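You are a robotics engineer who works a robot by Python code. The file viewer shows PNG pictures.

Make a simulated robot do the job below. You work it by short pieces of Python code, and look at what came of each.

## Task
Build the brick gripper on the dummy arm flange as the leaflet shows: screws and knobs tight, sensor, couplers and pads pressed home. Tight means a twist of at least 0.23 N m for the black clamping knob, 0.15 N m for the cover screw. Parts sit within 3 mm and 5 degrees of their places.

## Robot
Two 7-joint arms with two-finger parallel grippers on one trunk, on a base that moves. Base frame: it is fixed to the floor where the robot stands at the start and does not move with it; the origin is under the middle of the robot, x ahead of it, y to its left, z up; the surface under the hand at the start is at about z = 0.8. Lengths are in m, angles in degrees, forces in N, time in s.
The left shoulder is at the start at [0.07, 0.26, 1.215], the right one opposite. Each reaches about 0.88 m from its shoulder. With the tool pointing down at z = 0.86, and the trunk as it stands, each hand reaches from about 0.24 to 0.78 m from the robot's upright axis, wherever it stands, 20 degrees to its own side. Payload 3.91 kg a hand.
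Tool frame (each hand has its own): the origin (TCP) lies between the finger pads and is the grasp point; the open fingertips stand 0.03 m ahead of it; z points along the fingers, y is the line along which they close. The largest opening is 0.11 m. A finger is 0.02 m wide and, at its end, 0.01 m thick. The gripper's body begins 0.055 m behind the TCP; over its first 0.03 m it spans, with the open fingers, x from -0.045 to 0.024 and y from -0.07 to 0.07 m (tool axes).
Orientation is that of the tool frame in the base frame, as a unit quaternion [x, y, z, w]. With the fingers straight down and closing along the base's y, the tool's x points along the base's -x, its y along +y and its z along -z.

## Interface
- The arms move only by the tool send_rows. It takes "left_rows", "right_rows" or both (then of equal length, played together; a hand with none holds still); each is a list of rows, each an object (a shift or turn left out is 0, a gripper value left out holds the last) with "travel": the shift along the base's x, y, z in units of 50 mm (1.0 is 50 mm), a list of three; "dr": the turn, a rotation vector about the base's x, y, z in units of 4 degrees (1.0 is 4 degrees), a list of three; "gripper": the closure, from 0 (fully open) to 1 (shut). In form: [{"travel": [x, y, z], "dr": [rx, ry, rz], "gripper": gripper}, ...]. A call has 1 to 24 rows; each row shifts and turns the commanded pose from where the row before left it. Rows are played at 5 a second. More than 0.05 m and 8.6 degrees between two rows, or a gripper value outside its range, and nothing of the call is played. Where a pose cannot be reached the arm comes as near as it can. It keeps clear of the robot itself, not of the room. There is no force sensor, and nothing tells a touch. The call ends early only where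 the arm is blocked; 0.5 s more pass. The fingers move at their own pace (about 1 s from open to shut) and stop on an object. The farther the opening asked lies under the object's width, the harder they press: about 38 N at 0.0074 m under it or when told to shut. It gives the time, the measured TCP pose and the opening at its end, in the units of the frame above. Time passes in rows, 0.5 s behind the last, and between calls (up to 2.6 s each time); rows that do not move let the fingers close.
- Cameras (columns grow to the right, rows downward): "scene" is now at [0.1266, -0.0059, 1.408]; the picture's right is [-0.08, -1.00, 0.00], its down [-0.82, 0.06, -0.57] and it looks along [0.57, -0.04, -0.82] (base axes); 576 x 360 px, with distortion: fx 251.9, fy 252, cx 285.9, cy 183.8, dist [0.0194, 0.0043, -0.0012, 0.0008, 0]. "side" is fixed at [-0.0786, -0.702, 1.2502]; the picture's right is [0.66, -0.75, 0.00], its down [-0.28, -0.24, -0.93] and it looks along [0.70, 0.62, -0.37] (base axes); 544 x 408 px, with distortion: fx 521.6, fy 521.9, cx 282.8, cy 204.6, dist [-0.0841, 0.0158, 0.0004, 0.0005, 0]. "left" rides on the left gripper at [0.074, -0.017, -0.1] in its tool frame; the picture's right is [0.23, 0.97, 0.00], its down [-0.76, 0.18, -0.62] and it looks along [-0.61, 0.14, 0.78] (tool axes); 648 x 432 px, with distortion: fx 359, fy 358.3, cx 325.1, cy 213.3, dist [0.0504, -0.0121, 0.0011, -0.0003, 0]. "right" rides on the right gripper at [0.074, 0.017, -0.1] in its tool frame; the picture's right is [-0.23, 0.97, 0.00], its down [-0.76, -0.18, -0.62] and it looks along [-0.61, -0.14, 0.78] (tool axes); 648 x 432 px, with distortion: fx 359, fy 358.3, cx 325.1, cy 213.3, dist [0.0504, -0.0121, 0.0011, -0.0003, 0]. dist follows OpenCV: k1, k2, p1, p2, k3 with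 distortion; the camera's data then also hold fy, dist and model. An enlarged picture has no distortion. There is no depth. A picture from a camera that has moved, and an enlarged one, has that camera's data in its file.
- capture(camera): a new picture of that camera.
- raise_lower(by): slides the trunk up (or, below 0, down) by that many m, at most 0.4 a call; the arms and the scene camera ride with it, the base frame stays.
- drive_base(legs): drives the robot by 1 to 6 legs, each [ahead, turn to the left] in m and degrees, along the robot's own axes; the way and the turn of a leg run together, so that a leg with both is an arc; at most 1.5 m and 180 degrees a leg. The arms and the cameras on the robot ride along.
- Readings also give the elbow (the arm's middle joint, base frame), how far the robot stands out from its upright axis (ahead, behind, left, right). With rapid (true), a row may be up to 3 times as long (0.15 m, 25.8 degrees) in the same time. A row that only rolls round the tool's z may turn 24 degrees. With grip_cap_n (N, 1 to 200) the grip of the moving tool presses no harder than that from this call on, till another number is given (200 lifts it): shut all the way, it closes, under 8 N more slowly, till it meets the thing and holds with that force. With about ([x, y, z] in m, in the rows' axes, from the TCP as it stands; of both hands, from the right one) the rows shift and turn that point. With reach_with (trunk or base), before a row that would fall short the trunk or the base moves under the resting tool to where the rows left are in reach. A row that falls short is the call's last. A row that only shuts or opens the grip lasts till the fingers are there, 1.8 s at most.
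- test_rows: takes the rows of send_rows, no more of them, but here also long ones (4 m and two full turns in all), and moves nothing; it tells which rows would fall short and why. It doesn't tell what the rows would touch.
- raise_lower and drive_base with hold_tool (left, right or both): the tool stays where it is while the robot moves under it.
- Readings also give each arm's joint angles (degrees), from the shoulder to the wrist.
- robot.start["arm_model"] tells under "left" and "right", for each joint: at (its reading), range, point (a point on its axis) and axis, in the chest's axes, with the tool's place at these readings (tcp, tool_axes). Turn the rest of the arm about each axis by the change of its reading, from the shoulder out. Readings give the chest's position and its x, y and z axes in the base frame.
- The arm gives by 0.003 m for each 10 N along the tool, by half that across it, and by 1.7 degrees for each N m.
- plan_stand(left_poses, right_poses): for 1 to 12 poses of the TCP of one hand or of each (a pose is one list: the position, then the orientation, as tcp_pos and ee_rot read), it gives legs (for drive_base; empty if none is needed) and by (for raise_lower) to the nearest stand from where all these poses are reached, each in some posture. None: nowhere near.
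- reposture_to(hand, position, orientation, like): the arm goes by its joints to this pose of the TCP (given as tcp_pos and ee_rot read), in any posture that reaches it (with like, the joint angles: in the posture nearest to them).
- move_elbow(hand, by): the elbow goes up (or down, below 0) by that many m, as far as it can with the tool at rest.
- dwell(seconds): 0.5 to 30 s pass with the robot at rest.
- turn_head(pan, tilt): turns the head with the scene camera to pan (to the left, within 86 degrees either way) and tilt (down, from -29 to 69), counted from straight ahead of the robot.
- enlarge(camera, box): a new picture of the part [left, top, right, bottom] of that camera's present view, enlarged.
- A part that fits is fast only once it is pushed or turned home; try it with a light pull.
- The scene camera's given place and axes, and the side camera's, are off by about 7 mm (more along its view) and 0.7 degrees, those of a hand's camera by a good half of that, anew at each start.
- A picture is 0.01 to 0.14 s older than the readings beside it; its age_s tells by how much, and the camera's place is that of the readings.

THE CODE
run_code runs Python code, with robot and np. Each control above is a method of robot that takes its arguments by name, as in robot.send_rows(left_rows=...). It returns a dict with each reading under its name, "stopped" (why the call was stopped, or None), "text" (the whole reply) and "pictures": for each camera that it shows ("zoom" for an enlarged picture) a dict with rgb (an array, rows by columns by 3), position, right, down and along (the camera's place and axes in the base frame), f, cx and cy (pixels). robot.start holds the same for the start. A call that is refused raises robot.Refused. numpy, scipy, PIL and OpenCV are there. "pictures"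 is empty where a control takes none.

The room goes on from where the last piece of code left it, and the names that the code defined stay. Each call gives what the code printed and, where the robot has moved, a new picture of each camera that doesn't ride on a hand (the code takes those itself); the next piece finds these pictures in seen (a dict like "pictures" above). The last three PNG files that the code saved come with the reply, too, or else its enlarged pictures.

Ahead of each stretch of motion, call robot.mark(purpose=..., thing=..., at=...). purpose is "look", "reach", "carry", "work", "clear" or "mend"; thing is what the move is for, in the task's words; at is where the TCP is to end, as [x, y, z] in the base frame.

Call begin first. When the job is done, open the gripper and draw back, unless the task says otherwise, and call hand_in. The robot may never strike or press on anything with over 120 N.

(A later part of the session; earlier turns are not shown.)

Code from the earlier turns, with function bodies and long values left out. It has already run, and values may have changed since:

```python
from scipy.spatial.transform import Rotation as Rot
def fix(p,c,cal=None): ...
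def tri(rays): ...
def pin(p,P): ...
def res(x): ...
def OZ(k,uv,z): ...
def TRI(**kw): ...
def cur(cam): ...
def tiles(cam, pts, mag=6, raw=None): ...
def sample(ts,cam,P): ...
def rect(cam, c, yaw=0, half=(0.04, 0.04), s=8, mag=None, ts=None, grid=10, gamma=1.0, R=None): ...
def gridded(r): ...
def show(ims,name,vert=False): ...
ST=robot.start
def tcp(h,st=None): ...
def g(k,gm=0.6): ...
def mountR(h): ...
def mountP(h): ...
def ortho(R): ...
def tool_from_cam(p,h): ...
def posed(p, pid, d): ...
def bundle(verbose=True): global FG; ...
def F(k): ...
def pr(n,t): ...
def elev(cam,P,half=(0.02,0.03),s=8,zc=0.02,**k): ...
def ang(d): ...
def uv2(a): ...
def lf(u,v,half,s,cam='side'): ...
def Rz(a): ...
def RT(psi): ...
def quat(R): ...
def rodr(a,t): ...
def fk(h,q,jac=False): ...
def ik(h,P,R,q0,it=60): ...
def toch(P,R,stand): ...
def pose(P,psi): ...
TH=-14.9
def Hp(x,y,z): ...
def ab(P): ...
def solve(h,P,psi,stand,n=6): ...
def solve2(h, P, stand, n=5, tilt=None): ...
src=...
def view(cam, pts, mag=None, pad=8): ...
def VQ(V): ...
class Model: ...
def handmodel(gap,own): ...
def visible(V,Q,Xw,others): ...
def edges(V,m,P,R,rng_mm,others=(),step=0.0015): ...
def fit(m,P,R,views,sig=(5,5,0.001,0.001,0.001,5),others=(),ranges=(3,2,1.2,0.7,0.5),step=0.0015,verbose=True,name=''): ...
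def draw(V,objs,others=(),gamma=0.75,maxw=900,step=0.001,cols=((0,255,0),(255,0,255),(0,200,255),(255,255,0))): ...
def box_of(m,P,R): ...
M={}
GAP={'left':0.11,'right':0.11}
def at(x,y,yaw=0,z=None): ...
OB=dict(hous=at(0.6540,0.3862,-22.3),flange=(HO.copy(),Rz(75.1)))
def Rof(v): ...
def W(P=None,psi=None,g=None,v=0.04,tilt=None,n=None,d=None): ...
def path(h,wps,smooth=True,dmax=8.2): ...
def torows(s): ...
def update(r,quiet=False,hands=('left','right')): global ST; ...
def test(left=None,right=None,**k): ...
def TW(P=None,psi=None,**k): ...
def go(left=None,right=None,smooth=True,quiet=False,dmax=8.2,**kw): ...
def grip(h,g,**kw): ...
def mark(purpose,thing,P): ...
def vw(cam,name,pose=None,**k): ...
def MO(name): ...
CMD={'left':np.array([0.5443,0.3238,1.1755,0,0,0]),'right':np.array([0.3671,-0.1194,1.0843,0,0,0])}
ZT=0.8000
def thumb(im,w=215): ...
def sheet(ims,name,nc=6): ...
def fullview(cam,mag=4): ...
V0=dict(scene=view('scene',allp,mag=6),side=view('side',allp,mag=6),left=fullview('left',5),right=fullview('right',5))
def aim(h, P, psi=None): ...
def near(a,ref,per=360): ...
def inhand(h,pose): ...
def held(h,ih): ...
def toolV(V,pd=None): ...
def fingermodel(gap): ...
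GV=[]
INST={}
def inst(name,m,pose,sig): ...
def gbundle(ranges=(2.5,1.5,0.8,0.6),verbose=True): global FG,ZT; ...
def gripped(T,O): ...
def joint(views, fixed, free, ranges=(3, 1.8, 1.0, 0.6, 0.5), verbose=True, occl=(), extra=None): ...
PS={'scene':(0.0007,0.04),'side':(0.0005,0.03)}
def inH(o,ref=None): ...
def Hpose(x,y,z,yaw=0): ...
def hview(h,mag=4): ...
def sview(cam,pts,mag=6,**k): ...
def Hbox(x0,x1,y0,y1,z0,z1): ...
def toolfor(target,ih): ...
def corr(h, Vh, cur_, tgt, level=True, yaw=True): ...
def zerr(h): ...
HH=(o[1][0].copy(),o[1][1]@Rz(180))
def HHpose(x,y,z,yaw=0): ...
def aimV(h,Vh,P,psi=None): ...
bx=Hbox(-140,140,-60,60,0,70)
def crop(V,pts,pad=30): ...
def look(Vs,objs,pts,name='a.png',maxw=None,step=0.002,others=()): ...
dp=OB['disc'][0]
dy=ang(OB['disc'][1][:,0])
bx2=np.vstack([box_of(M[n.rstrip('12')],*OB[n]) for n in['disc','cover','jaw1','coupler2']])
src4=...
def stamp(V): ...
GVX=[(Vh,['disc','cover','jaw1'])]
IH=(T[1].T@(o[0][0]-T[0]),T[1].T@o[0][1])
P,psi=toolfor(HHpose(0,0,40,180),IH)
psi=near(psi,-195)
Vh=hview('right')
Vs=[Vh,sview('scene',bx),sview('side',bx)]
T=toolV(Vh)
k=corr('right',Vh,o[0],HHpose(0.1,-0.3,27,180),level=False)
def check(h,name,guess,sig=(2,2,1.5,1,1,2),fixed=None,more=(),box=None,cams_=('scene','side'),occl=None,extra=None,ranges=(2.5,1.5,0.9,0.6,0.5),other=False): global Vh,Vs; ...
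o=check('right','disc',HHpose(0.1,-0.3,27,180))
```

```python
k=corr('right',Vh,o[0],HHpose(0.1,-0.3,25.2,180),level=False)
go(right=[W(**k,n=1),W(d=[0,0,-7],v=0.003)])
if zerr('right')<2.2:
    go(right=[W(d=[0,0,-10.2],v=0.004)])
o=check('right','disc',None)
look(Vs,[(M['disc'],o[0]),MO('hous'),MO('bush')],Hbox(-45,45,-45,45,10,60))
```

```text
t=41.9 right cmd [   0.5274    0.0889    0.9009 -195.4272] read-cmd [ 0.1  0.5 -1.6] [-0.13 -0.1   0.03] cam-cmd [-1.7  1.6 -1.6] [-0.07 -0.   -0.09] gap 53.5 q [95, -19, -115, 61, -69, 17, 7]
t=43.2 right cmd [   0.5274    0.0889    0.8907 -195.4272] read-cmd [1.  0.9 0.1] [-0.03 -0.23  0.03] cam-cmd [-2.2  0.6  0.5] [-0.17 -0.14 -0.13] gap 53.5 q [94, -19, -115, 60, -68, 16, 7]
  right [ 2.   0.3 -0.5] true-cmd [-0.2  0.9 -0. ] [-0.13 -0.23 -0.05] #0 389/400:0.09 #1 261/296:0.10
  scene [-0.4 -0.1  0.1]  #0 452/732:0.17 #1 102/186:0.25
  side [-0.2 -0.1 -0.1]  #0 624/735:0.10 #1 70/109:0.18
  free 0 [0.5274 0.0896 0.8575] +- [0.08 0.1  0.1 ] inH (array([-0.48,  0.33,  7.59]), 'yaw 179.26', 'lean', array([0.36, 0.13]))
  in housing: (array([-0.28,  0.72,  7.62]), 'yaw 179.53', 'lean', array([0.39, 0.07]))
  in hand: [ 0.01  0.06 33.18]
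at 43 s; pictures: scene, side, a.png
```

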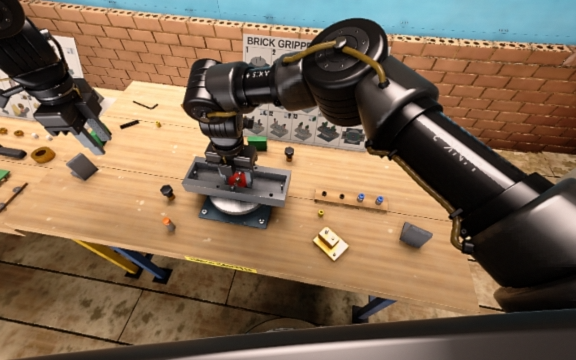

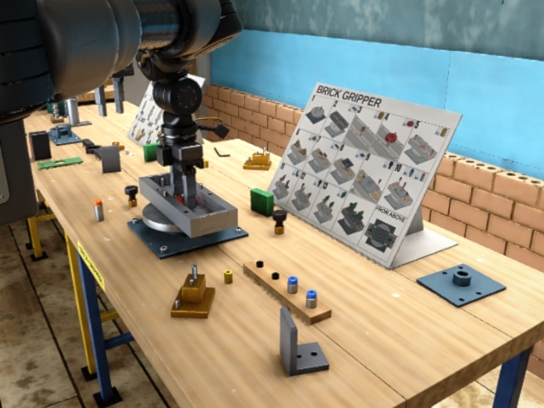

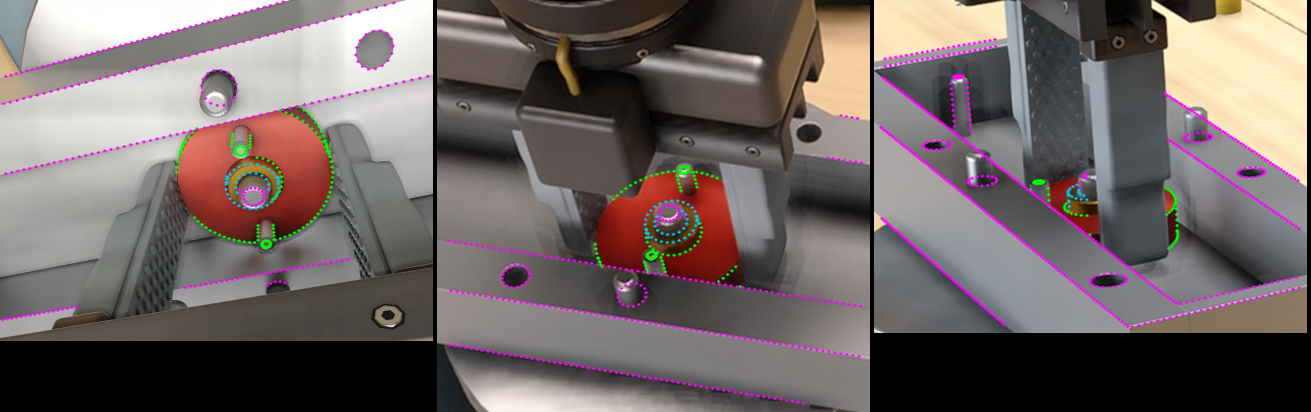

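```python
OB['disc']=o[0]; GVX.append((Vh,['housF']))
sp=OB['sleeve1'][0]; PSI=ang(HH[1][:,0])-180; print(sp,PSI)
tx=HH[1][:,0]
Pp=sp+tx*0.0045
mark('clear','crank disc',CMD['right'][:3]+[0,0,0.06])
grip('right',0.064,quiet=True)
mark('reach','yellow sleeve',Pp+[0,0,0.039])
go(right=[W(d=[0,0,20],v=0.015),W(d=[0,0,45],v=0.03),W(Pp+[0,0,0.145],-120,g=0.03),W(Pp+[0,0,0.066],PSI,v=0.03)])
bx3=np.vstack([box_of(M[n.rstrip('12')],*OB[n]) for n in['sleeve1','slide1','screw1','screw2']])
o=check('right','sleeve1',OB['sleeve1'],sig=(2,2,.2,.01,.01,.01),fixed=[MO('hous'),MO('slide1'),MO('screw1'),MO('flange')],box=np.vstack([bx3,bx]),occl=[])
look(Vs,[(M['sleeve'],o[0]),MO('slide1'),MO('screw1')],bx3)
```

```text
[ 0.4427 -0.128   0.8004] -105.07523726542802
t=48.3 right cmd [   0.4438   -0.1236    0.8664 -105.0752] read-cmd [ 0.4  2.3 -1.5] [-0.16  0.02  0.12] cam-cmd [-0.9  0.6 -0.5] [-0.21  0.02 -0.01] gap 30.6 q [99, 13, -124, 112, -57, -3, -69]
  right [ 0.4  0.6 -0.3] true-cmd [-0.5  1.2 -0.8] [-0.23 -0.08 -0.01] #1 351/405:0.12 #2 70/80:0.11 #4 125/125:0.04
  scene [-0.1 -0.   0. ]  #0 525/755:0.16 #1 390/738:0.26 #3 64/185:0.40
  side [-0.  -0.4  0.1]  #0 313/424:0.17 #1 340/721:0.32 #2 54/80:0.19 #3 85/132:0.19 #4 115/126:0.09
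  free 0 [ 0.4428 -0.1278  0.8002] +- [0.06 0.07 0.09] inH (array([-232.32,   26.55,  -49.8 ]), 'yaw -75.20', 'lean', array([-0.,  0.]))
  in housing: (array([-232.27,   25.89,  -49.61]), 'yaw -74.92', 'lean', array([ 0.03, -0.06]))
  in hand: [-5.1   0.7  65.43]
at 48 s; pictures: scene, side, a.png
```

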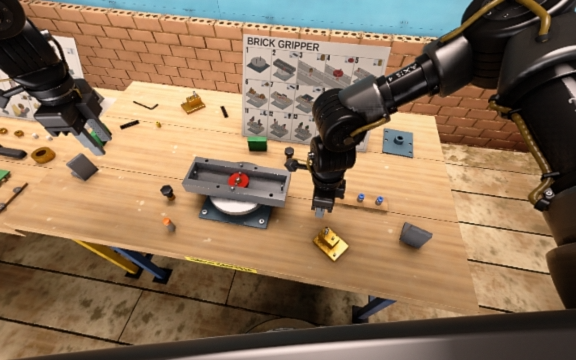

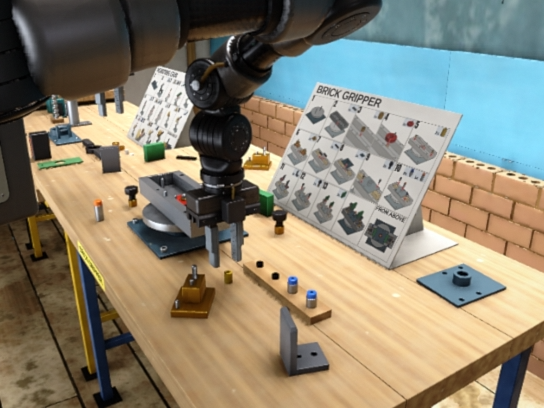

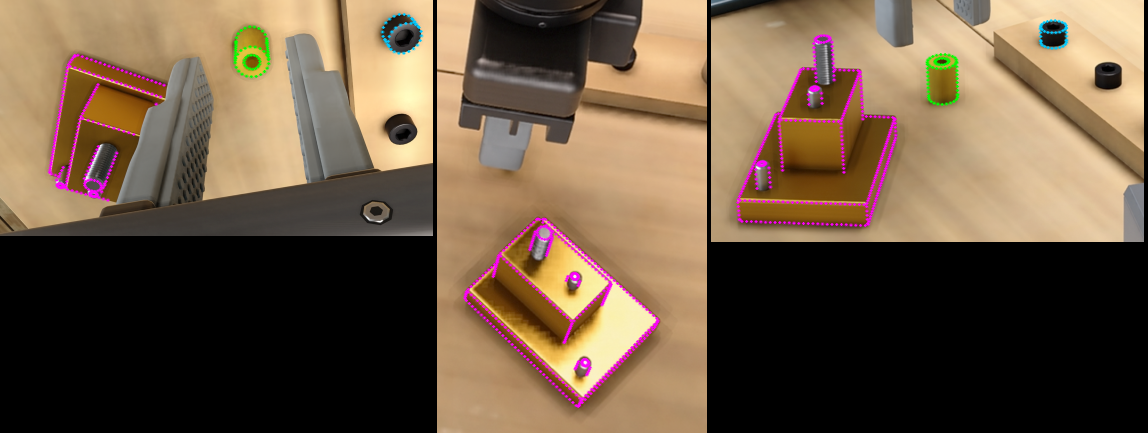

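```python
OB['sleeve1']=o[0]; GVX.append((Vh,['sleeve1','slide1','screw1','screw2']))
T=toolV(Vh); P,_=aimV('right',Vh,o[0][0]+T[1][:,0]*0.0045+[0,0,0.039])
go(right=[W(P,v=0.012)]); grip('right',0.0)
IH=(np.array([-0.0045,0,0.039]),RT(PSI).T)
tg=HHpose(-120+4.5,0,41+39)[0]-[0,0.001,0]
mark('carry','yellow sleeve',tg-[0,0,0.033])
go(right=[W(d=[0,0,15],v=0.015),W(d=[0,10,90]),W(tg+[0,0,0.016]),W(tg,v=0.012)])
o=check('right','sleeve1',None,sig=(2,2,1,1,1,.01),more=[(M['disc'],OB['disc'],(1,1,.3,.01,.01,2))])
look(Vs,[(M['sleeve'],o[0]),MO('hous')],Hbox(-140,-90,-35,35,10,70))
```

```text
t=49.6 right cmd [   0.4444   -0.1247    0.8399 -105.0752] read-cmd [ 2.1  1.3 -0. ] [-0.09 -0.07  0.12] cam-cmd [-1.9  1.7  0.3] [-0.14 -0.03 -0.09] gap 30.6 q [98, 12, -126, 110, -55, -4, -70]
t=50.4 right cmd [   0.4444   -0.1247    0.8399 -105.0752] read-cmd [ 0.5  0.6 -0.3] [-0.16  0.02  0.12] cam-cmd [-1.   0.7 -0.4] [-0.15 -0.01 -0.04] gap 12.1 q [98, 12, -126, 110, -55, -4, -70]
t=52.9 right cmd [   0.498    -0.0229    0.9299 -105.0752] read-cmd [0.1 0.3 1. ] [-0.16  0.02  0.12] cam-cmd [-1.4  1.2  1.3] [-0.2  -0.05 -0.04] gap 12.0 q [106, -1, -119, 94, -60, 14, -70]
  right [ 1.  -0.4 -0.4] true-cmd [-0.4  0.7  0.9] [-0.17 -0.03  0.05] #0 151/158:0.07 #1 64/66:0.06
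  scene [-0.3  0.   0. ]  #0 492/821:0.17 #1 26/29:0.06 #2 207/286:0.16
  side [-0.1 -0.2 -0. ]  #0 618/754:0.10 #1 56/74:0.10 #2 116/228:0.28
  free 0 [ 0.4967 -0.0259  0.891 ] +- [0.1  0.11 0.1 ] inH (array([-119.99,    0.5 ,   41.05]), 'yaw -75.24', 'lean', array([ 0.54, -0.47]))
  free 1 [0.5277 0.0899 0.8575] +- [0.19 0.16 0.15] inH (array([-0.12,  0.08,  7.57]), 'yaw 179.49', 'lean', array([0.36, 0.13]))
  in housing: (array([-119.76,    0.28,   41.15]), 'yaw -74.97', 'lean', array([ 0.57, -0.53]))
  in housing: (array([0.09, 0.47, 7.6 ]), 'yaw 179.76', 'lean', array([0.39, 0.08]))
  in hand: [-3.75  0.06 39.81]
at 53 s; pictures: scene, side, a.png
```

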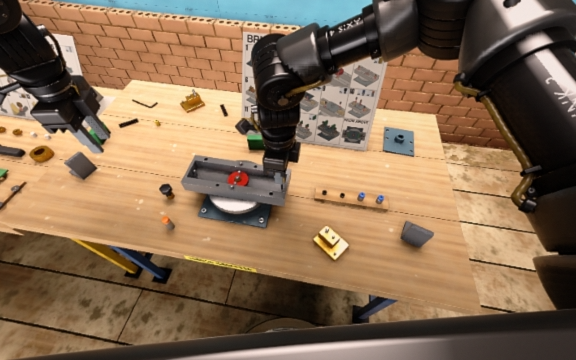

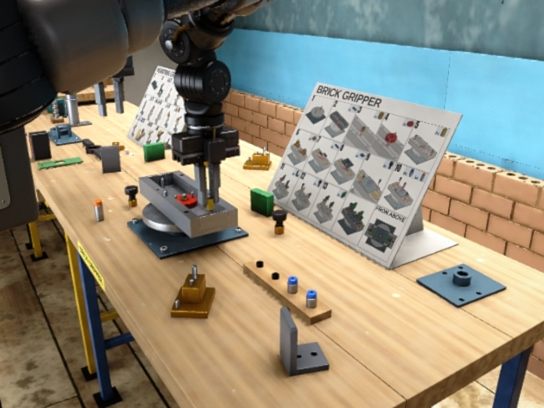

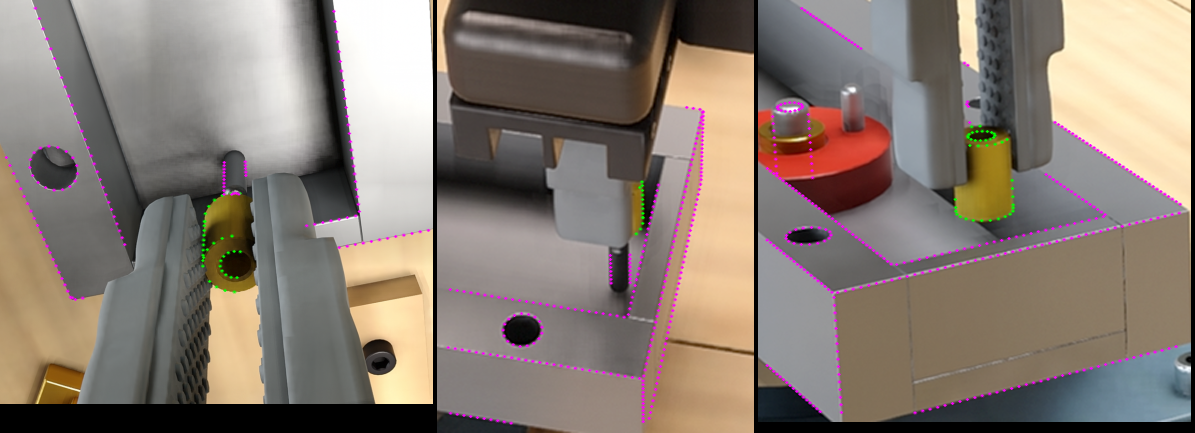

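```python
OB['disc']=o[1]; T=toolV(Vh); IH=(T[1].T@(o[0][0]-T[0]),T[1].T@o[0][1])
k=corr('right',Vh,o[0],HHpose(-120,0,32),level=False,yaw=False)
go(right=[W(**k,v=0.005),W(d=[0,0,-8],v=0.003)])
if zerr('right')<2.5:
    go(right=[W(d=[0,0,-13],v=0.006),W(d=[0,0,-3],v=0.003)])
o=check('right','sleeve1',None,sig=(2,2,2,1,1,.01))
look(Vs,[(M['sleeve'],o[0]),MO('hous')],Hbox(-140,-90,-35,35,10,70))
print(ST['chest position'])
```

```text
t=54.4 right cmd [   0.4983   -0.0232    0.9127 -105.0752] read-cmd [2.  2.4 1.8] [-0.14  0.18  0.12] cam-cmd [-1.5  0.6  1.4] [-0.15  0.11  0.07] gap 12.0 q [104, -1, -120, 93, -59, 13, -71]
t=55.8 right cmd [   0.4983   -0.0232    0.8967 -105.0752] read-cmd [0.7 0.6 0.8] [-0.07  0.09  0.12] cam-cmd [-0.8  0.6  1.3] [-0.06  0.04 -0.01] gap 12.0 q [103, -1, -121, 93, -58, 11, -71]
  right [ 0.5 -0.2  0.1] true-cmd [-0.3  0.4  1.4] [-0.08  0.06  0.01] #0 155/167:0.09 #1 34/37:0.03
  scene [-0.4 -0.1  0.1]  #0 433/687:0.17
  side [-0.3 -0.  -0.1]  #0 539/651:0.11
  free 0 [ 0.4967 -0.027   0.8571] +- [0.5  0.78 1.16] inH (array([-121.09,    0.19,    7.16]), 'yaw -75.30', 'lean', array([ 0.17, -0.32]))
  in housing: (array([-120.88,    0.01,    7.26]), 'yaw -75.03', 'lean', array([ 0.21, -0.38]))
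  in hand: [-4.4  -0.12 40.96]
[0.0004, 0.0003, 1.2104]
at 56 s; pictures: scene, side, a.png
```

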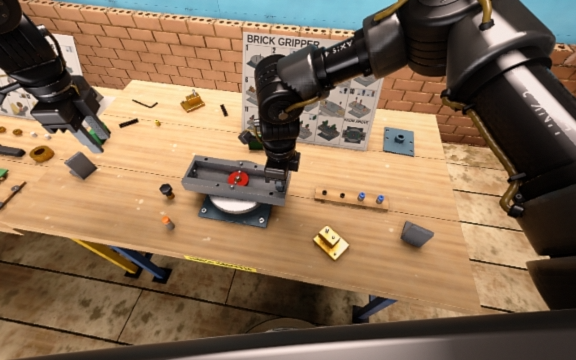

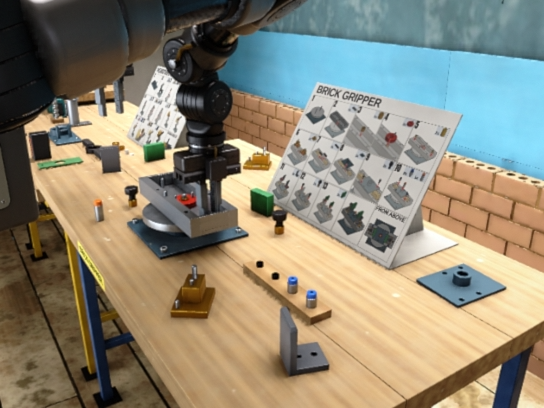

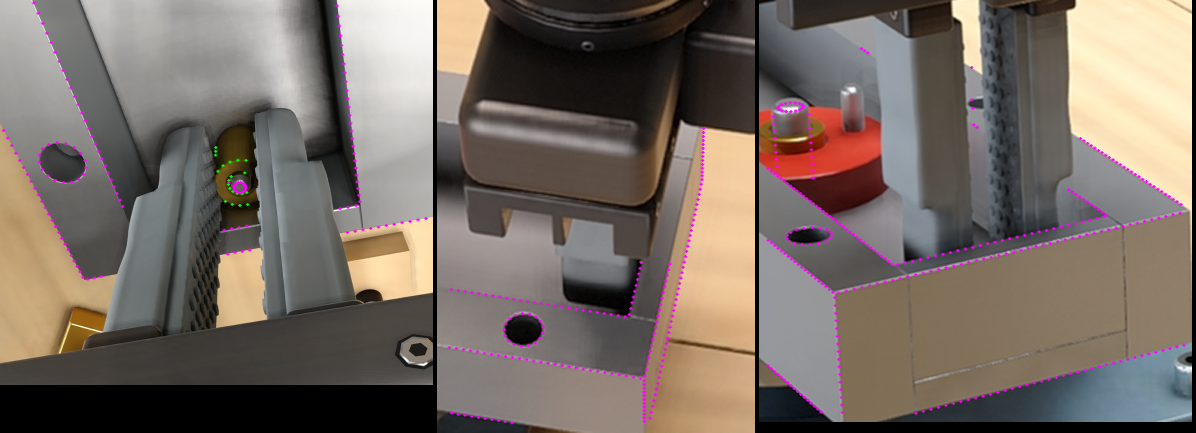

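```python
OB['sleeve1']=HHpose(-120,0,8)
s1=OB['slide1']; sy=ang(s1[1][:,0]); Pp=s1[0]+s1[1]@[-0.006,0,0]; print(Pp,sy)
mark('clear','yellow sleeve',CMD['right'][:3]+[0,0,0.05])
grip('right',0.022,quiet=True)
mark('reach','slide',Pp+[0,0,0.049])
go(right=[W(d=[0,0,16],v=0.012),W(d=[0,0,32],v=0.025),W(Pp+[0,0,0.13],sy,g=0.046),W(Pp+[0,0,0.078],v=0.025)])
bx3=box_of(M['slide'],*s1)
o=check('right','slide1',s1,sig=(2,2,.3,.01,.01,2),fixed=[MO('hous'),MO('screw1'),MO('flange')],box=np.vstack([bx3,bx]),occl=[])
look(Vs,[(M['slide'],o[0])],bx3)
```

```text
[ 0.362  -0.1354  0.8002] -141.38765124388036
t=59.8 right cmd [   0.362    -0.1354    0.8782 -141.3877] read-cmd [-0.1  1.4 -1.4] [ 0.11  0.04 -0.18] cam-cmd [-2.   1.  -0.6] [ 0.01  0.02 -0.34] gap 46.1 q [100, 14, -120, 131, -62, -10, -17]
  right [ 0.9 -0.4 -2.3] true-cmd [-1.1  0.6 -2.9] [ 0.06  0.02 -0.23] #3 492/639:0.14
  scene [ 0.1 -0.1 -0.1]  #0 507/888:0.21 #2 71/185:0.40 #3 244/455:0.24
  side [-0.1  0.1 -0.2]  #0 86/100:0.06 #2 24/52:0.31 #3 420/702:0.26
  free 0 [ 0.3575 -0.1391  0.8005] +- [0.18 0.19 0.18] inH (array([-265.01,  106.19,  -49.45]), 'yaw 143.33', 'lean', array([-0., -0.]))
  in housing: (array([-265.34,  105.38,  -49.16]), 'yaw 143.60', 'lean', array([ 0.03, -0.06]))
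  in hand: [-5.36  1.25 74.86]
at 60 s; pictures: scene, side, a.png
```

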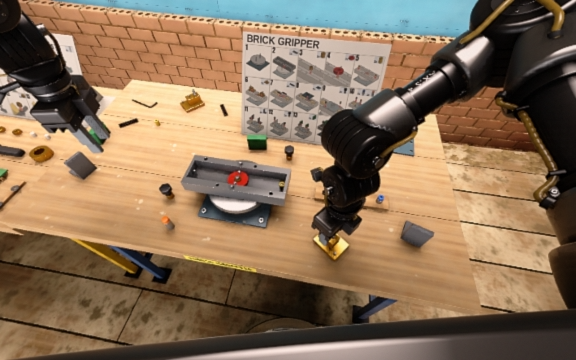

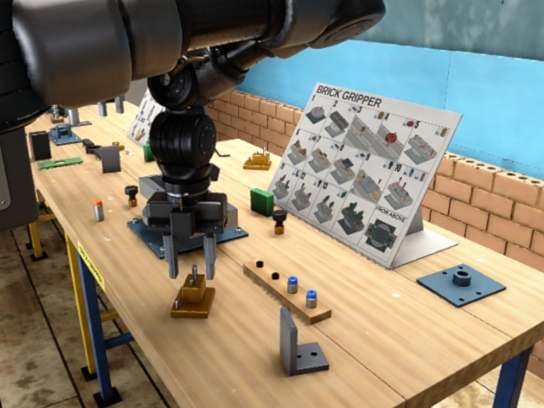

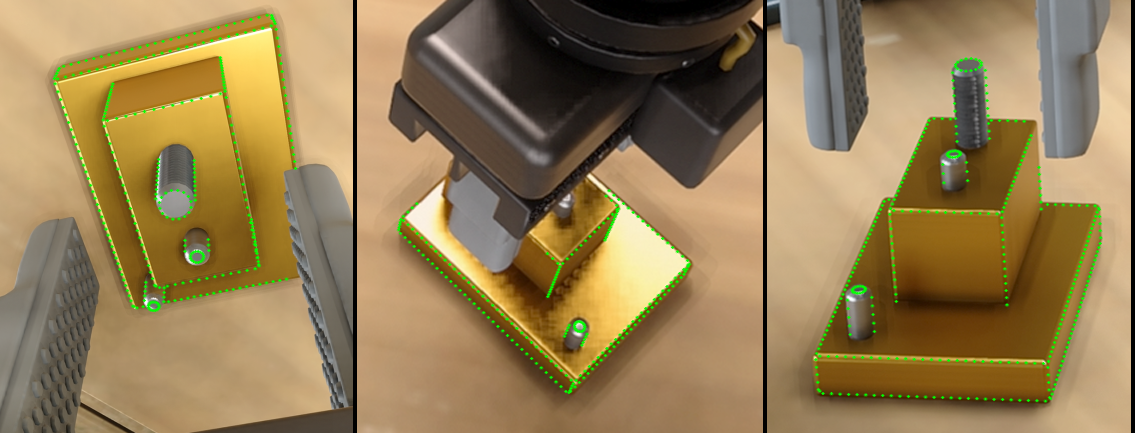

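```python
src=src.replace("X,T,Xw=X[ok],T[ok],Xw[ok]","X,T,Xw=X[ok],T[ok],Xw[ok]; idx=np.nonzero(ok)[0]").replace("return dict(X=X[good],","return dict(idx=idx[good],X=X[good],")
exec(src[:src.index('M={}')])
src5=r'''
def shapefit(build,par,psig,pose,views,sig=(2,2,.2,.01,.01,2),ranges=(1.5,1.0,0.7,0.5),occl=(),step=0.001):
    keys=list(par); p0=np.array([par[k] for k in keys],float); n=len(keys); nv=len(views); x=np.r_[p0,np.zeros(6),np.concatenate([V['pd'] for V in views])]
    mk=lambda v:build(**dict(zip(keys,v))); ps=lambda d:(pose[0]+d[:3],Rot.from_rotvec(d[3:]).as_matrix()@pose[1]); R6=lambda i:list(range(i,i+6)); N=len(x)
    ps_=np.array([psig.get(k,0.7) for k in keys])
    for rg in ranges:
        B=[]; pc=x[:n].copy(); m=mk(pc); P,R=ps(x[n:n+6])
        for i,V in enumerate(views):
            c=V['cam']; V0_={k:V[k] for k in('position','right','down','along','f','cx','cy')}; V=dict(V); V['pd']=x[n+6+6*i:n+12+6*i]
            e=edges(V,m,P,R,rg,occl,step)
            if e is not None and len(e['X'])>10:
                o=(e['Q']['position']-P)@R; X0=m.pts(o,step)[0]; D=[]
                for k in range(n):
                    for h in(1e-4,-1e-4):
                        X1=mk(pc+np.eye(n)[k]*h).pts(o,step)[0]
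                        if len(X1)==len(X0): D.append((X1-X0)[e['idx']]/h); break
                    else: D.append(np.zeros_like(e['X']))
                D=np.array(D); s=np.hypot(0.08,0.5/e['ppm'])*np.sqrt(max(len(e['X'])/60,1))
                def f(y,e=e,c=c,V0_=V0_,s=s,D=D):
                    Q=fix(posed(V0_,c+'0',y[n+6:]),c); P,R=ps(y[n:n+6]); X=e['X']+np.tensordot(y[:n]-pc,D,1); return ((pin(Q,X@R.T+P)-e['m'])*e['n']).sum(1)/e['ppm']/s
                B.append((list(range(n+6))+R6(n+6+6*i),f,(e['w'],rg*0.4/s)))
            if c in('left','right'):
                def f(y,V=V):
                    P,R=toolV(V,y); return np.r_[y[:3]/0.0014,y[3:]/np.radians(0.12),(P-V['cmd'][:3])/0.0008,(P-V['read'][0])/0.001,Rot.from_matrix(R@V['read'][1].T).as_rotvec()/np.radians(0.1)]
                B.append((R6(n+6+6*i),f,None))
            else: B.append((R6(n+6+6*i),lambda y,q=views[i]['pd'].copy():np.r_[(y[:3]-q[:3])/0.0003,(y[3:]-q[3:])/np.radians(0.01)],None))
        B.append((list(range(n)),lambda y:(y-p0)/ps_,None)); B.append((R6(n),lambda y:y/np.r_[np.array(sig[:3])/1e3,np.radians(sig[3:])],None))
        for it in range(2):
            H=np.zeros((N,N)); g=np.zeros(N)
            for idx,f,rb in B:
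                y=x[idx]; r=f(y); J=np.array([(f(y+np.eye(len(y))[k]*1e-5)-r)/1e-5 for k in range(len(y))]).T
                w=np.ones(len(r)) if rb is None else rb[0]/(1+(r/rb[1])**2)
                H[np.ix_(idx,idx)]+=J.T@(J*w[:,None]); g[idx]+=J.T@(w*r)
            x=x-np.linalg.solve(H,g)
    C=np.sqrt(np.diag(np.linalg.inv(H))); out=dict(zip(keys,x[:n]))
    for i,V in enumerate(views):
        V['pd']=x[n+6+6*i:n+12+6*i].copy()
        if 'cmd' in V: print('  true-cmd',np.round((toolV(V)[0]-V['cmd'][:3])*1e3,1))
    print(', '.join('%s=%.2f(%.2f)'%(k,x[i],C[i]) for i,k in enumerate(keys)))
    return out,mk(x[:n]),ps(x[n:n+6])
def b_slide(L,Wd,hb,x0,x1,w,h,sx,sr,sh,dx,dh,lx,ly,lh,pr):
    return Model().B(-L,L,-Wd,Wd,0,hb).B(x0,x1,-w,w,hb,h,'tv').C(sx,0,sr,h,sh,'ts',0.9).C(dx,0,pr,h,dh,'ts',1.3).C(lx,ly,pr,hb,lh,'ts',1.3)
'''
open('lib5.py','w').write(src5); exec(src5)
par=dict(L=36,Wd=27.8,hb=10.5,x0=-32,x1=13,w=13.6,h=37,sx=-20,sr=4,sh=59.3,dx=0.8,dh=46,lx=27.5,ly=-18.5,lh=23.8,pr=2.85)
SLP,m_,p_=shapefit(b_slide,par,{},(np.r_[o[0][0][:2],ZT],o[0][1]),Vs+[GVX[-1][0],V0['right'],V0['side']])
look(Vs,[(m_,p_)],bx3)
```

```text
true-cmd [-0.8  0.5 -1.9]
  true-cmd [-0.6  1.  -1. ]
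  true-cmd [0.  0.8 2.6]
L=36.27(0.04), Wd=27.99(0.03), hb=11.36(0.06), x0=-32.51(0.05), x1=12.89(0.06), w=13.81(0.02), h=37.52(0.07), sx=-20.01(0.07), sr=3.92(0.02), sh=59.98(0.11), dx=1.03(0.08), dh=46.43(0.13), lx=27.50(0.10), ly=-18.66(0.06), lh=24.01(0.13), pr=3.00(0.03)
at 60 s; pictures: a.png
```

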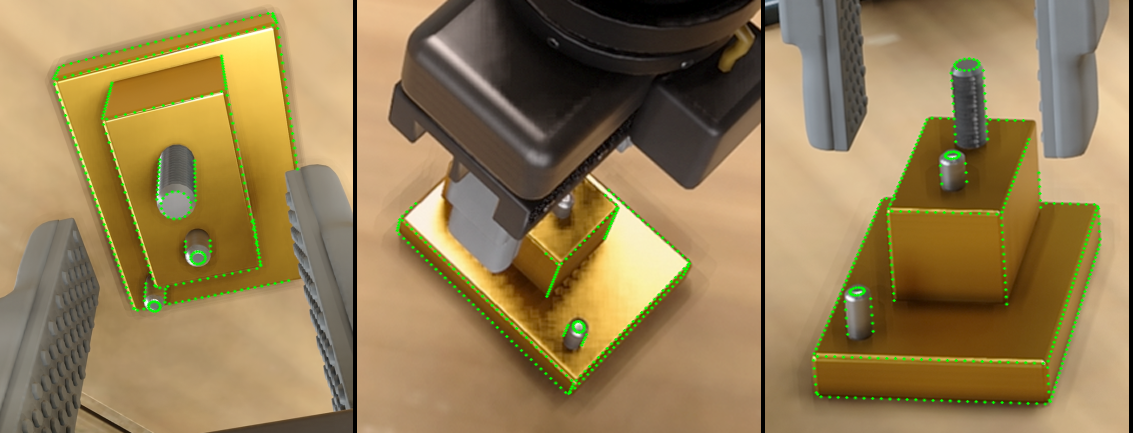

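```python
M['slide']=m_; OB['slide1']=p_; GVX.append((Vh,['slide1']))
P,psi=aimV('right',Vh,p_[0]+p_[1]@[-0.006,0,0.049],ang(p_[1][:,0]))
go(right=[W(P,psi,v=0.015)]); grip('right',0.0)
o=check('right','slide1',p_,sig=(2,2,.2,.01,.01,2),fixed=[],cams_=())
T=toolV(Vh); IH=(T[1].T@(o[0][0]-T[0]),T[1].T@o[0][1]); IHR=IH; print(IH)
STAND=np.r_[(Rz(TH)@[0.165,0.2226,0])[:2],TH]
def rel(P,psi): return pose(Rz(-TH)@(np.array(P)-[STAND[0],STAND[1],0]),psi-TH)
s2=OB['slide2']
for nm,kw in dict(sl1P=dict(right_poses=[rel(HHpose(81,0,57)[0],-105),rel(HHpose(81,0,110)[0],-105)]),sl2=dict(left_poses=[rel(s2[0]+[0,0,0.049],-56.5),rel(s2[0]+[0,0,0.11],-56.5)]),
    sl2P=dict(left_poses=[rel(HHpose(-81,0,57)[0],-105),rel(HHpose(-81,0,110)[0],-105)]),k1=dict(left_poses=[rel(OB['link1'][0]+[0,0,0.035],-161.5),rel(OB['link1'][0]+[0,0,0.1],-161.5)]),
    cov=dict(right_poses=[rel(OB['cover'][0]+[0,0,0.04],-110),rel(OB['cover'][0]+[0,0,0.11],-110)]),sens=dict(left_poses=[rel(OB['sensor'][0]+[0,0,0.055],-200)]),
    jaw1=dict(right_poses=[rel(OB['jaw1'][0]+[0,0,0.075],-214)]),sc=dict(right_poses=[rel(OB['screw1'][0]+[0,0,0.032],-105)]),kn2=dict(left_poses=[rel(OB['knob2'][0]+[0,0,0.065],-105)])).items():
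    print(nm,robot.plan_stand(**kw)['text'].replace('\n','; '))
print(ST['robot x, y, heading'],STAND)
```

```text
t=60.9 right cmd [   0.363    -0.1361    0.8509 -141.1159] read-cmd [ 0.  -0.3 -0.4] [ 0.    0.   -0.09] cam-cmd [-1.8 -0.3 -1. ] [ 0.02  0.08 -0.13] gap 46.1 q [96, 14, -122, 128, -62, -14, -20]
t=61.9 right cmd [   0.363    -0.1361    0.8509 -141.1159] read-cmd [ 0.2 -0.2 -0.4] [ 0.    0.   -0.09] cam-cmd [-1.5 -0.1 -1.1] [ 0.02  0.05 -0.11] gap 27.7 q [96, 14, -122, 128, -62, -14, -20]
  right [1.2 0.1 0.2] true-cmd [-0.3 -0.1 -0.9] [ 0.  -0.  -0.1] #0 490/517:0.08
  free 0 [ 0.3582 -0.14    0.8001] +- [0.65 0.64 0.19] inH (array([-265.69,  105.28,  -49.87]), 'yaw 143.34', 'lean', array([-0., -0.]))
  in housing: (array([-266.02,  104.46,  -49.58]), 'yaw 143.61', 'lean', array([ 0.03, -0.06]))
  in hand: [-5.9   0.19 49.97]
(array([-0.0059,  0.0002,  0.05  ]), array([[-1.    , -0.0044,  0.    ],
       [-0.0044,  1.    ,  0.    ],
       [-0.    ,  0.    , -1.    ]]))
sl1P legs: []; by: 0.0
sl2 legs: [[0.075, 0.0]]; by: 0.0
sl2P legs: [[0.075, 0.0]]; by: 0.0
k1 legs: [[0.0, -45.0], [0.1061, 0.0], [0.0, 45.0]]; by: 0.0
cov legs: [[0.075, 0.0]]; by: 0.0
sens legs: []; by: 0.1
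jaw1 legs: []; by: 0.0
sc legs: []; by: 0.0
kn2 legs: []; by: 0.1
[0.0018, 0.0005, -0.2] [  0.2167   0.1727 -14.9   ]
at 62 s; pictures: scene, side, 1153_zoom.png, 1154_zoom.png, 1155_zoom.png
```

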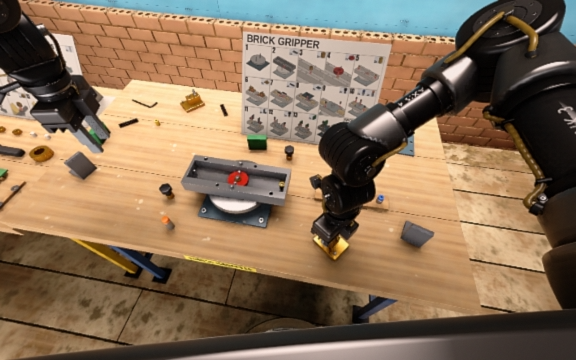

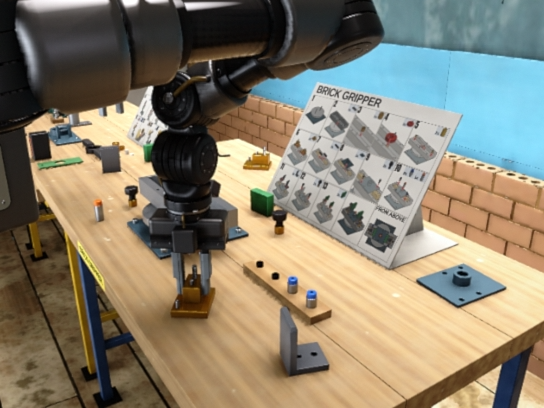

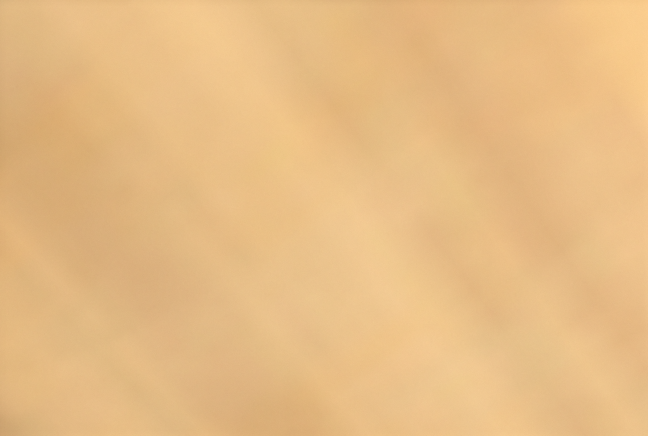

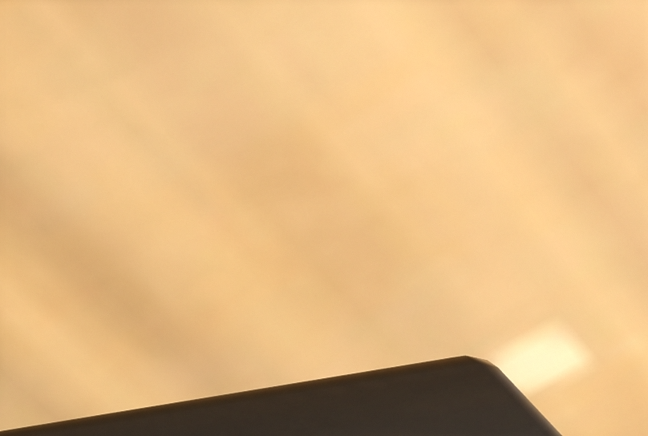

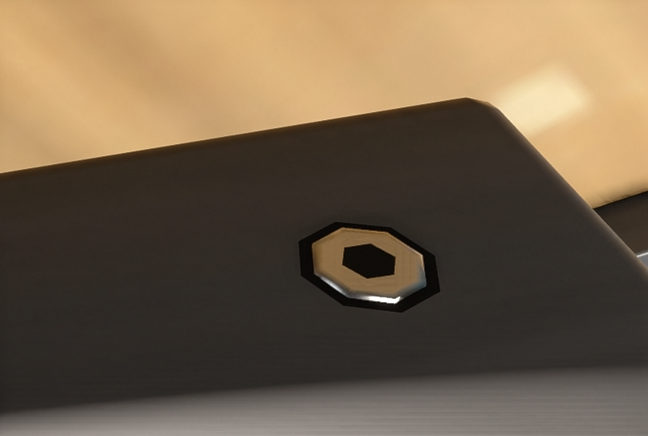

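```python
def relP(P,st): return Rz(-st[2])@(np.array(P)-[st[0],st[1],0])
for a_,b_ in [(0.165,0.2226),(0.19,0.2226),(0.19,0.205)]:
    st=np.r_[(Rz(TH)@[a_,b_,0])[:2],TH]; print('==',a_,b_)
    R_=lambda P,psi,n=1:TW(relP(P,st),psi-TH,n=n)
    k1p=OB['link1'][0]; cp=OB['cover'][0]; s2p=s2[0]+s2[1]@[-0.006,0,0]
    test(left=[R_(s2p+[0,0,0.14],-56.5,2),R_(s2p+[0,0,0.049],-56.5),R_(s2p+[0,0,0.16],-56.5),R_(HHpose(-81,0,110)[0],-105,2),R_(HHpose(-81,0,57)[0],-105),R_(HHpose(-81,0,130)[0],-105),
       R_(k1p+[0,0,0.14],-161.5,2),R_(k1p+[0,0,0.035],-161.5)],right=[TW([0.4,-0.35,1.0])])
    test(right=[TW(d=[0,0,120]),R_(HHpose(81,0,110)[0],-105),R_(HHpose(81,0,57)[0],-105),R_(HHpose(81,0,130)[0],-105),R_(cp+[0,0,0.13],-110,2),R_(cp+[0,0,0.04],-110)])
```

```text
== 0.165 0.2226
Traceback (most recent call last):
  File "code52", line 7, in <module>
    test(left=[R_(s2p+[0,0,0.14],-56.5,2),R_(s2p+[0,0,0.049],-56.5),R_(s2p+[0,0,0.16],-56.5),R_(HHpose(-81,0,110)[0],-105,2),R_(HHpose(-81,0,57)[0],-105),R_(HHpose(-81,0,130)[0],-105),
    ~~~~^^^^^^^^^^^^^^^^^^^^^^^^^^^^^^^^^^^^^^^^^^^^^^^^^^^^^^^^^^^^^^^^^^^^^^^^^^^^^^^^^^^^^^^^^^^^^^^^^^^^^^^^^^^^^^^^^^^^^^^^^^^^^^^^^^^^^^^^^^^^^^^^^^^^^^^^^^^^^^^^^^^^^^^^^^^^^^^^
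Refused: give rows for one hand, or as many for the one as for the other
at 62 s; pictures: none, as the robot has not moved
```

```python
def test(left=None,right=None,**k):
    S={h:path(h,w,smooth=False,dmax=60) for h,w in(('left',left),('right',right)) if w}; n=max(len(s) for s in S.values())
    kw={h+'_rows':torows(np.vstack([s]+[s[-1:]]*(n-len(s)))) for h,s in S.items()}; print(robot.test_rows(**kw)['text'])
for a_,b_ in [(0.165,0.2226),(0.19,0.2226),(0.19,0.205)]:
    st=np.r_[(Rz(TH)@[a_,b_,0])[:2],TH]; print('==',a_,b_)
    R_=lambda P,psi,n=1:TW(relP(P,st),psi-TH,n=n)
    k1p=OB['link1'][0]; cp=OB['cover'][0]; s2p=s2[0]+s2[1]@[-0.006,0,0]
    test(left=[R_(s2p+[0,0,0.14],-56.5,2),R_(s2p+[0,0,0.049],-56.5),R_(s2p+[0,0,0.16],-56.5),R_(HHpose(-81,0,110)[0],-105,2),R_(HHpose(-81,0,57)[0],-105),R_(HHpose(-81,0,130)[0],-105),
       R_(k1p+[0,0,0.14],-161.5,2),R_(k1p+[0,0,0.035],-161.5)],right=[TW([0.45,-0.4,1.0])])
    test(right=[TW(d=[0,0,120]),R_(HHpose(81,0,110)[0],-105),R_(HHpose(81,0,57)[0],-105),R_(HHpose(81,0,130)[0],-105),R_(cp+[0,0,0.13],-110,2),R_(cp+[0,0,0.04],-110)])
```

```text
== 0.165 0.2226
every row is in reach
every row is in reach
== 0.19 0.2226
every row is in reach
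every row is in reach
== 0.19 0.205
every row is in reach
every row is in reach
at 62 s; pictures: scene, side
```

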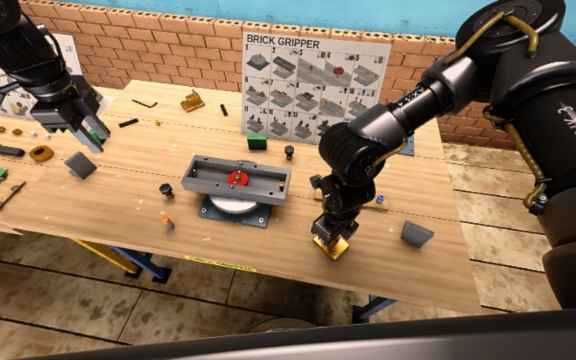

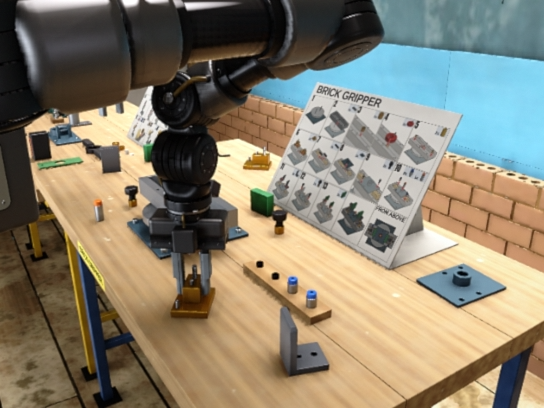

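```python
STAND=np.r_[(Rz(TH)@[0.18,0.22,0])[:2],TH]
mark('carry','slide',CMD['right'][:3]+[0.02,-0.02,0.14])
go(right=[W(d=[0,0,12],v=0.012),W(d=[20,-20,128],psi=-120,v=0.035)])
t1=ang(STAND[:2]); dd=np.linalg.norm(STAND[:2]); print(t1,dd)
before={h:CMD[h].copy() for h in CMD}
mark('reach','yellow sleeve',OB['sleeve2'][0]+[0,0,0.23])
r=robot.drive_base(legs=[[0,float(t1)],[float(dd),0],[0,float(TH-t1)]])
print(r['text'])
```

```text
t=63.8 right cmd [   0.383    -0.1561    0.9909 -120.    ] read-cmd [ 0.1  0.5 -1.8] [-0.17  0.3  -0.16] cam-cmd [ 0.  -0.  -2.3] [-0.05  0.27 -0.3 ] gap 27.7 q [115, 21, -114, 134, -64, 7, -40]
35.810593137499644 0.2842534080710379
time_s: 70.1
left_tcp_pos: [0.8589, 0.3869, 1.0299]
left_ee_rot: [0.791, 0.611, 0.001, -0.002]
left_finger_gap: 0.0332
left_joint angles: [118.8, 40.5, -124.5, 93.8, -74.0, 20.4, 49.7]
left_elbow: [0.6908, 0.5506, 1.3446]
right_tcp_pos: [0.5655, -0.0779, 0.9886]
right_ee_rot: [0.924, 0.383, -0.001, -0.001]
right_finger_gap: 0.0277
right_joint angles: [114.9, 21.2, -113.5, 134.2, -64.0, 7.3, -39.9]
right_elbow: [0.5328, -0.2918, 1.3552]
trunk travel left (down, up): [-0.722, 0.218]
robot x, y, heading: [0.2333, 0.1727, -14.6]
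stands out: [0.606, 0.284, 0.569, 0.448]
chest position: [0.2345, 0.1694, 1.2115]
chest axes: [[0.9675, -0.2528, -0.0006], [0.2528, 0.9675, 0.0005], [0.0005, -0.0006, 1.0]]
head pan, tilt: [-4.5, 55.2]
at 70 s; pictures: scene, side
```

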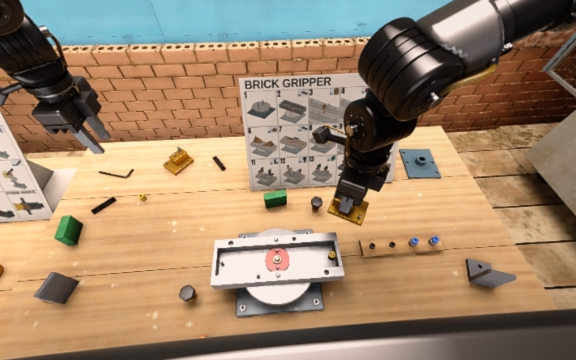

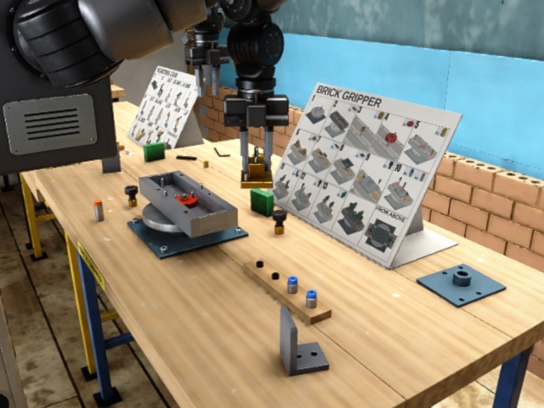

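```python
cp_=np.array(r['chest position']); hd=-14.65
for h in CMD:
    CMD[h][:2]=(Rz(hd)@np.r_[before[h][:2],0])[:2]+cp_[:2]-[0.0005,0.0003]; CMD[h][3]=before[h][3]+hd; CMD[h][4:6]=(Rz(hd)@np.r_[before[h][4:6],0])[:2]
update(r)
PS['scene']=(0.002,0.2)
rest=['sleeve2','slide2','link1','link2','cover','screw1','screw2','coupler1','coupler2','jaw1','jaw2','pad1','pad2']
for n in('slide1','slide2'): INST[n]['m']=M['slide']
inst('housF',M['hous'],OB['hous'],(3,3,3,.05,.05,2))
allp=np.vstack([box_of(M[n.rstrip('12')],*OB[n]) for n in rest+['hous','flange']])
Vsc=sview('scene',allp); Vsc['psig']=(0.003,0.3); Vsd=sview('side',allp); Vl=hview('left',5); Vr=hview('right',5)
joint([Vsc,Vl,Vr],[MO(n) for n in ['hous','flange','slide2','pad1','pad2','jaw2','cover','link2','link1']],[],ranges=(6,4,2.5,1.5,0.8))
for V,ns in GVX:
    if not any(V is g[0] for g in GV): GV.append((V,ns))
GV+=[(Vsc,rest+['housF','flange']),(Vsd,rest+['housF','flange']),(Vl,rest+['housF','flange']),(Vr,['housF','flange','screw1','screw2','coupler1','coupler2','pad1'])]
gbundle(ranges=(1.5,0.8,0.6),verbose=2)
show([draw(Vl,[(INST[n]['m'],INST[n]['pose']) for n in rest],maxw=1200,step=0.003)],'a.png')
```

```text
t=70.1 left cmd [   0.8597    0.388     1.03   -104.65  ] read-cmd [-0.8 -1.1 -0.1] [0.25 0.05 0.02] cam-cmd [-0.7 -0.6  0.3] [0.27 0.01 0.17] gap 33.2 q [119, 40, -124, 94, -74, 20, 50]
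t=70.1 right cmd [   0.565    -0.0788    0.9909 -134.65  ] read-cmd [ 0.5  0.9 -2.3] [ 0.06  0.15 -0.32] cam-cmd [-1.2  0.2 -0.4] [ 0.01  0.13 -0.26] gap 27.7 q [115, 21, -114, 134, -64, 7, -40]
  scene [-0.5 -0.1 -0.6]  #0 644/864:0.19 #1 52/226:0.54 #2 395/679:0.24 #3 134/378:0.35 #4 207/378:0.25 #5 286/550:0.28 #6 188/341:0.19 #7 148/293:0.30 #8 117/291:0.38
  left [ 0.8 -0.1  1.1] true-cmd [ 0.1 -0.7  1.5] [ 0.29 -0.08  0.01] #2 158/505:0.34 #8 153/160:0.18
  right [ 1.5  0.4 -1. ] true-cmd [ 0.3  0.6 -1.4] [ 0.06  0.08 -0.28] #0 233/295:0.08
scene [  1.12  -2.08 -12.71] [ 0.36  0.07 -0.03] +- [0.47 0.52 0.46] [0.03 0.03 0.03]
side [ 1.28 -0.03 -2.01] [-0.15  0.39 -0.29] +- [0.65 0.53 0.42] [0.01 0.03 0.02]
left [-4.5   1.3   3.78] [-0.12  0.1  -0.24] +- [0.19 0.27 0.47] [0.07 0.06 0.05]
right [-0.2   3.23 -4.1 ] [-0.16  0.09  0.06] +- [0.18 0.27 0.47] [0.06 0.06 0.05]
FG [ 9.8116  1.0135 30.0242] ZT 0.8000 +- 0.0005
0 scene [-0. -0.  0.] [-0. -0. -0.]  hous:0.16 flange:0.36 bush:0.22 sleeve1:0.12 sleeve2:0.20 disc:0.06 slide1:0.39 slide2:0.42 link1:0.18 link2:0.31 screw1:0.17 sensor:0.17 jaw1:0.35 jaw2:0.39 pad1:0.32 pad2:0.29
1 side [ 0. -0.  0.] [-0. -0. -0.]  hous:0.14 flange:0.18 bush:0.17 sleeve1:0.08 sleeve2:0.18 disc:0.14 slide1:0.11 slide2:0.32 link1:0.45 link2:0.14 cover:0.09 screw1:0.16 screw2:0.12 coupler1:0.13 coupler2:0.07 sensor:0.08 jaw1:0.22 jaw2:0.28 pad1:0.22 pad2:0.21
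2 left [-0.7 -1.  -0.2] [-0.04  0.   -0.17] true-cmd [-0.2  0.4 -0.3] [-0.03  0.01 -0.07] hous:0.11 flange:0.18 sleeve2:0.08 slide2:0.19 link1:0.11 link2:0.23 jaw2:0.13 pad1:0.26 pad2:0.22
3 right [0.3 0.7 0.2] [ 0.01  0.02 -0.  ] true-cmd [0.1 0.5 0.5] [-0.01  0.03  0.  ] flange:0.12 sleeve1:0.06 disc:0.28 slide1:0.17 cover:0.24 screw1:0.11 screw2:0.11 coupler1:0.15 coupler2:0.15 jaw1:0.21
4 left [-0.7 -0.8 -0.5] [-0.06 -0.07  0.03] true-cmd [ 0.3  0.8 -1.1] [-0.02  0.15  0.05] hous:0.13 pad2:0.10
5 left [-0.1 -1.  -1.2] [-0.12  0.1  -0.04] true-cmd [ 0.7 -0.8 -0.9] [-0.18  0.11  0.01] housG:0.10
6 right [2.7 0.4 0.1] [0.15 0.04 0.  ] true-cmd [-0.2 -0.5  0. ] [ 0.21  0.13 -0.05] disc:0.13 cover:0.03 jaw1:0.16
7 right [ 1.9  0.4 -0.6] [ 0.06 -0.05  0.1 ] true-cmd [-0.3  1.  -0.1] [-0.1  -0.19 -0.02] housF:0.09
8 right [-0.   0.7 -0.1] [-0.01 -0.03  0.04] true-cmd [-0.9  1.2 -0.6] [-0.22 -0.01  0.02] sleeve1:0.04 slide1:0.08 screw1:0.15 screw2:0.13
9 right [ 0.7 -0.4 -1. ] [0.04 0.01 0.13] true-cmd [-1.3  0.6 -1.6] [ 0.05  0.03 -0.21] slide1:0.07
10 scene [ 0.1 -0.  -0.4] [-0.01 -0.02  0.01]  sleeve2:0.11 slide2:0.26 link1:0.26 link2:0.28 cover:0.20 screw1:0.14 screw2:0.12 coupler1:0.13 coupler2:0.12 jaw1:0.28 jaw2:0.30 pad1:0.40 pad2:0.22 housF:0.10 flange:0.44
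11 side [-0.  0. -0.] [0. 0. 0.]  sleeve2:0.15 slide2:0.28 link1:0.48 link2:0.12 cover:0.08 screw1:0.17 screw2:0.15 coupler1:0.09 coupler2:0.09 jaw1:0.19 jaw2:0.16 pad1:0.24 pad2:0.17 housF:0.16 flange:0.22
12 left [ 0.1 -0.5  0.6] [ 0.01 -0.02 -0.05] true-cmd [-0.5 -1.2  0.9] [ 0.28 -0.01  0.13] sleeve2:0.04 slide2:0.28 link1:0.16
13 right [ 1.2  0.3 -0.9] [ 0.04 -0.02 -0.03] true-cmd [ 0.1  0.5 -1.3] [ 0.05  0.11 -0.28] housF:0.07
at 70 s; pictures: a.png
```

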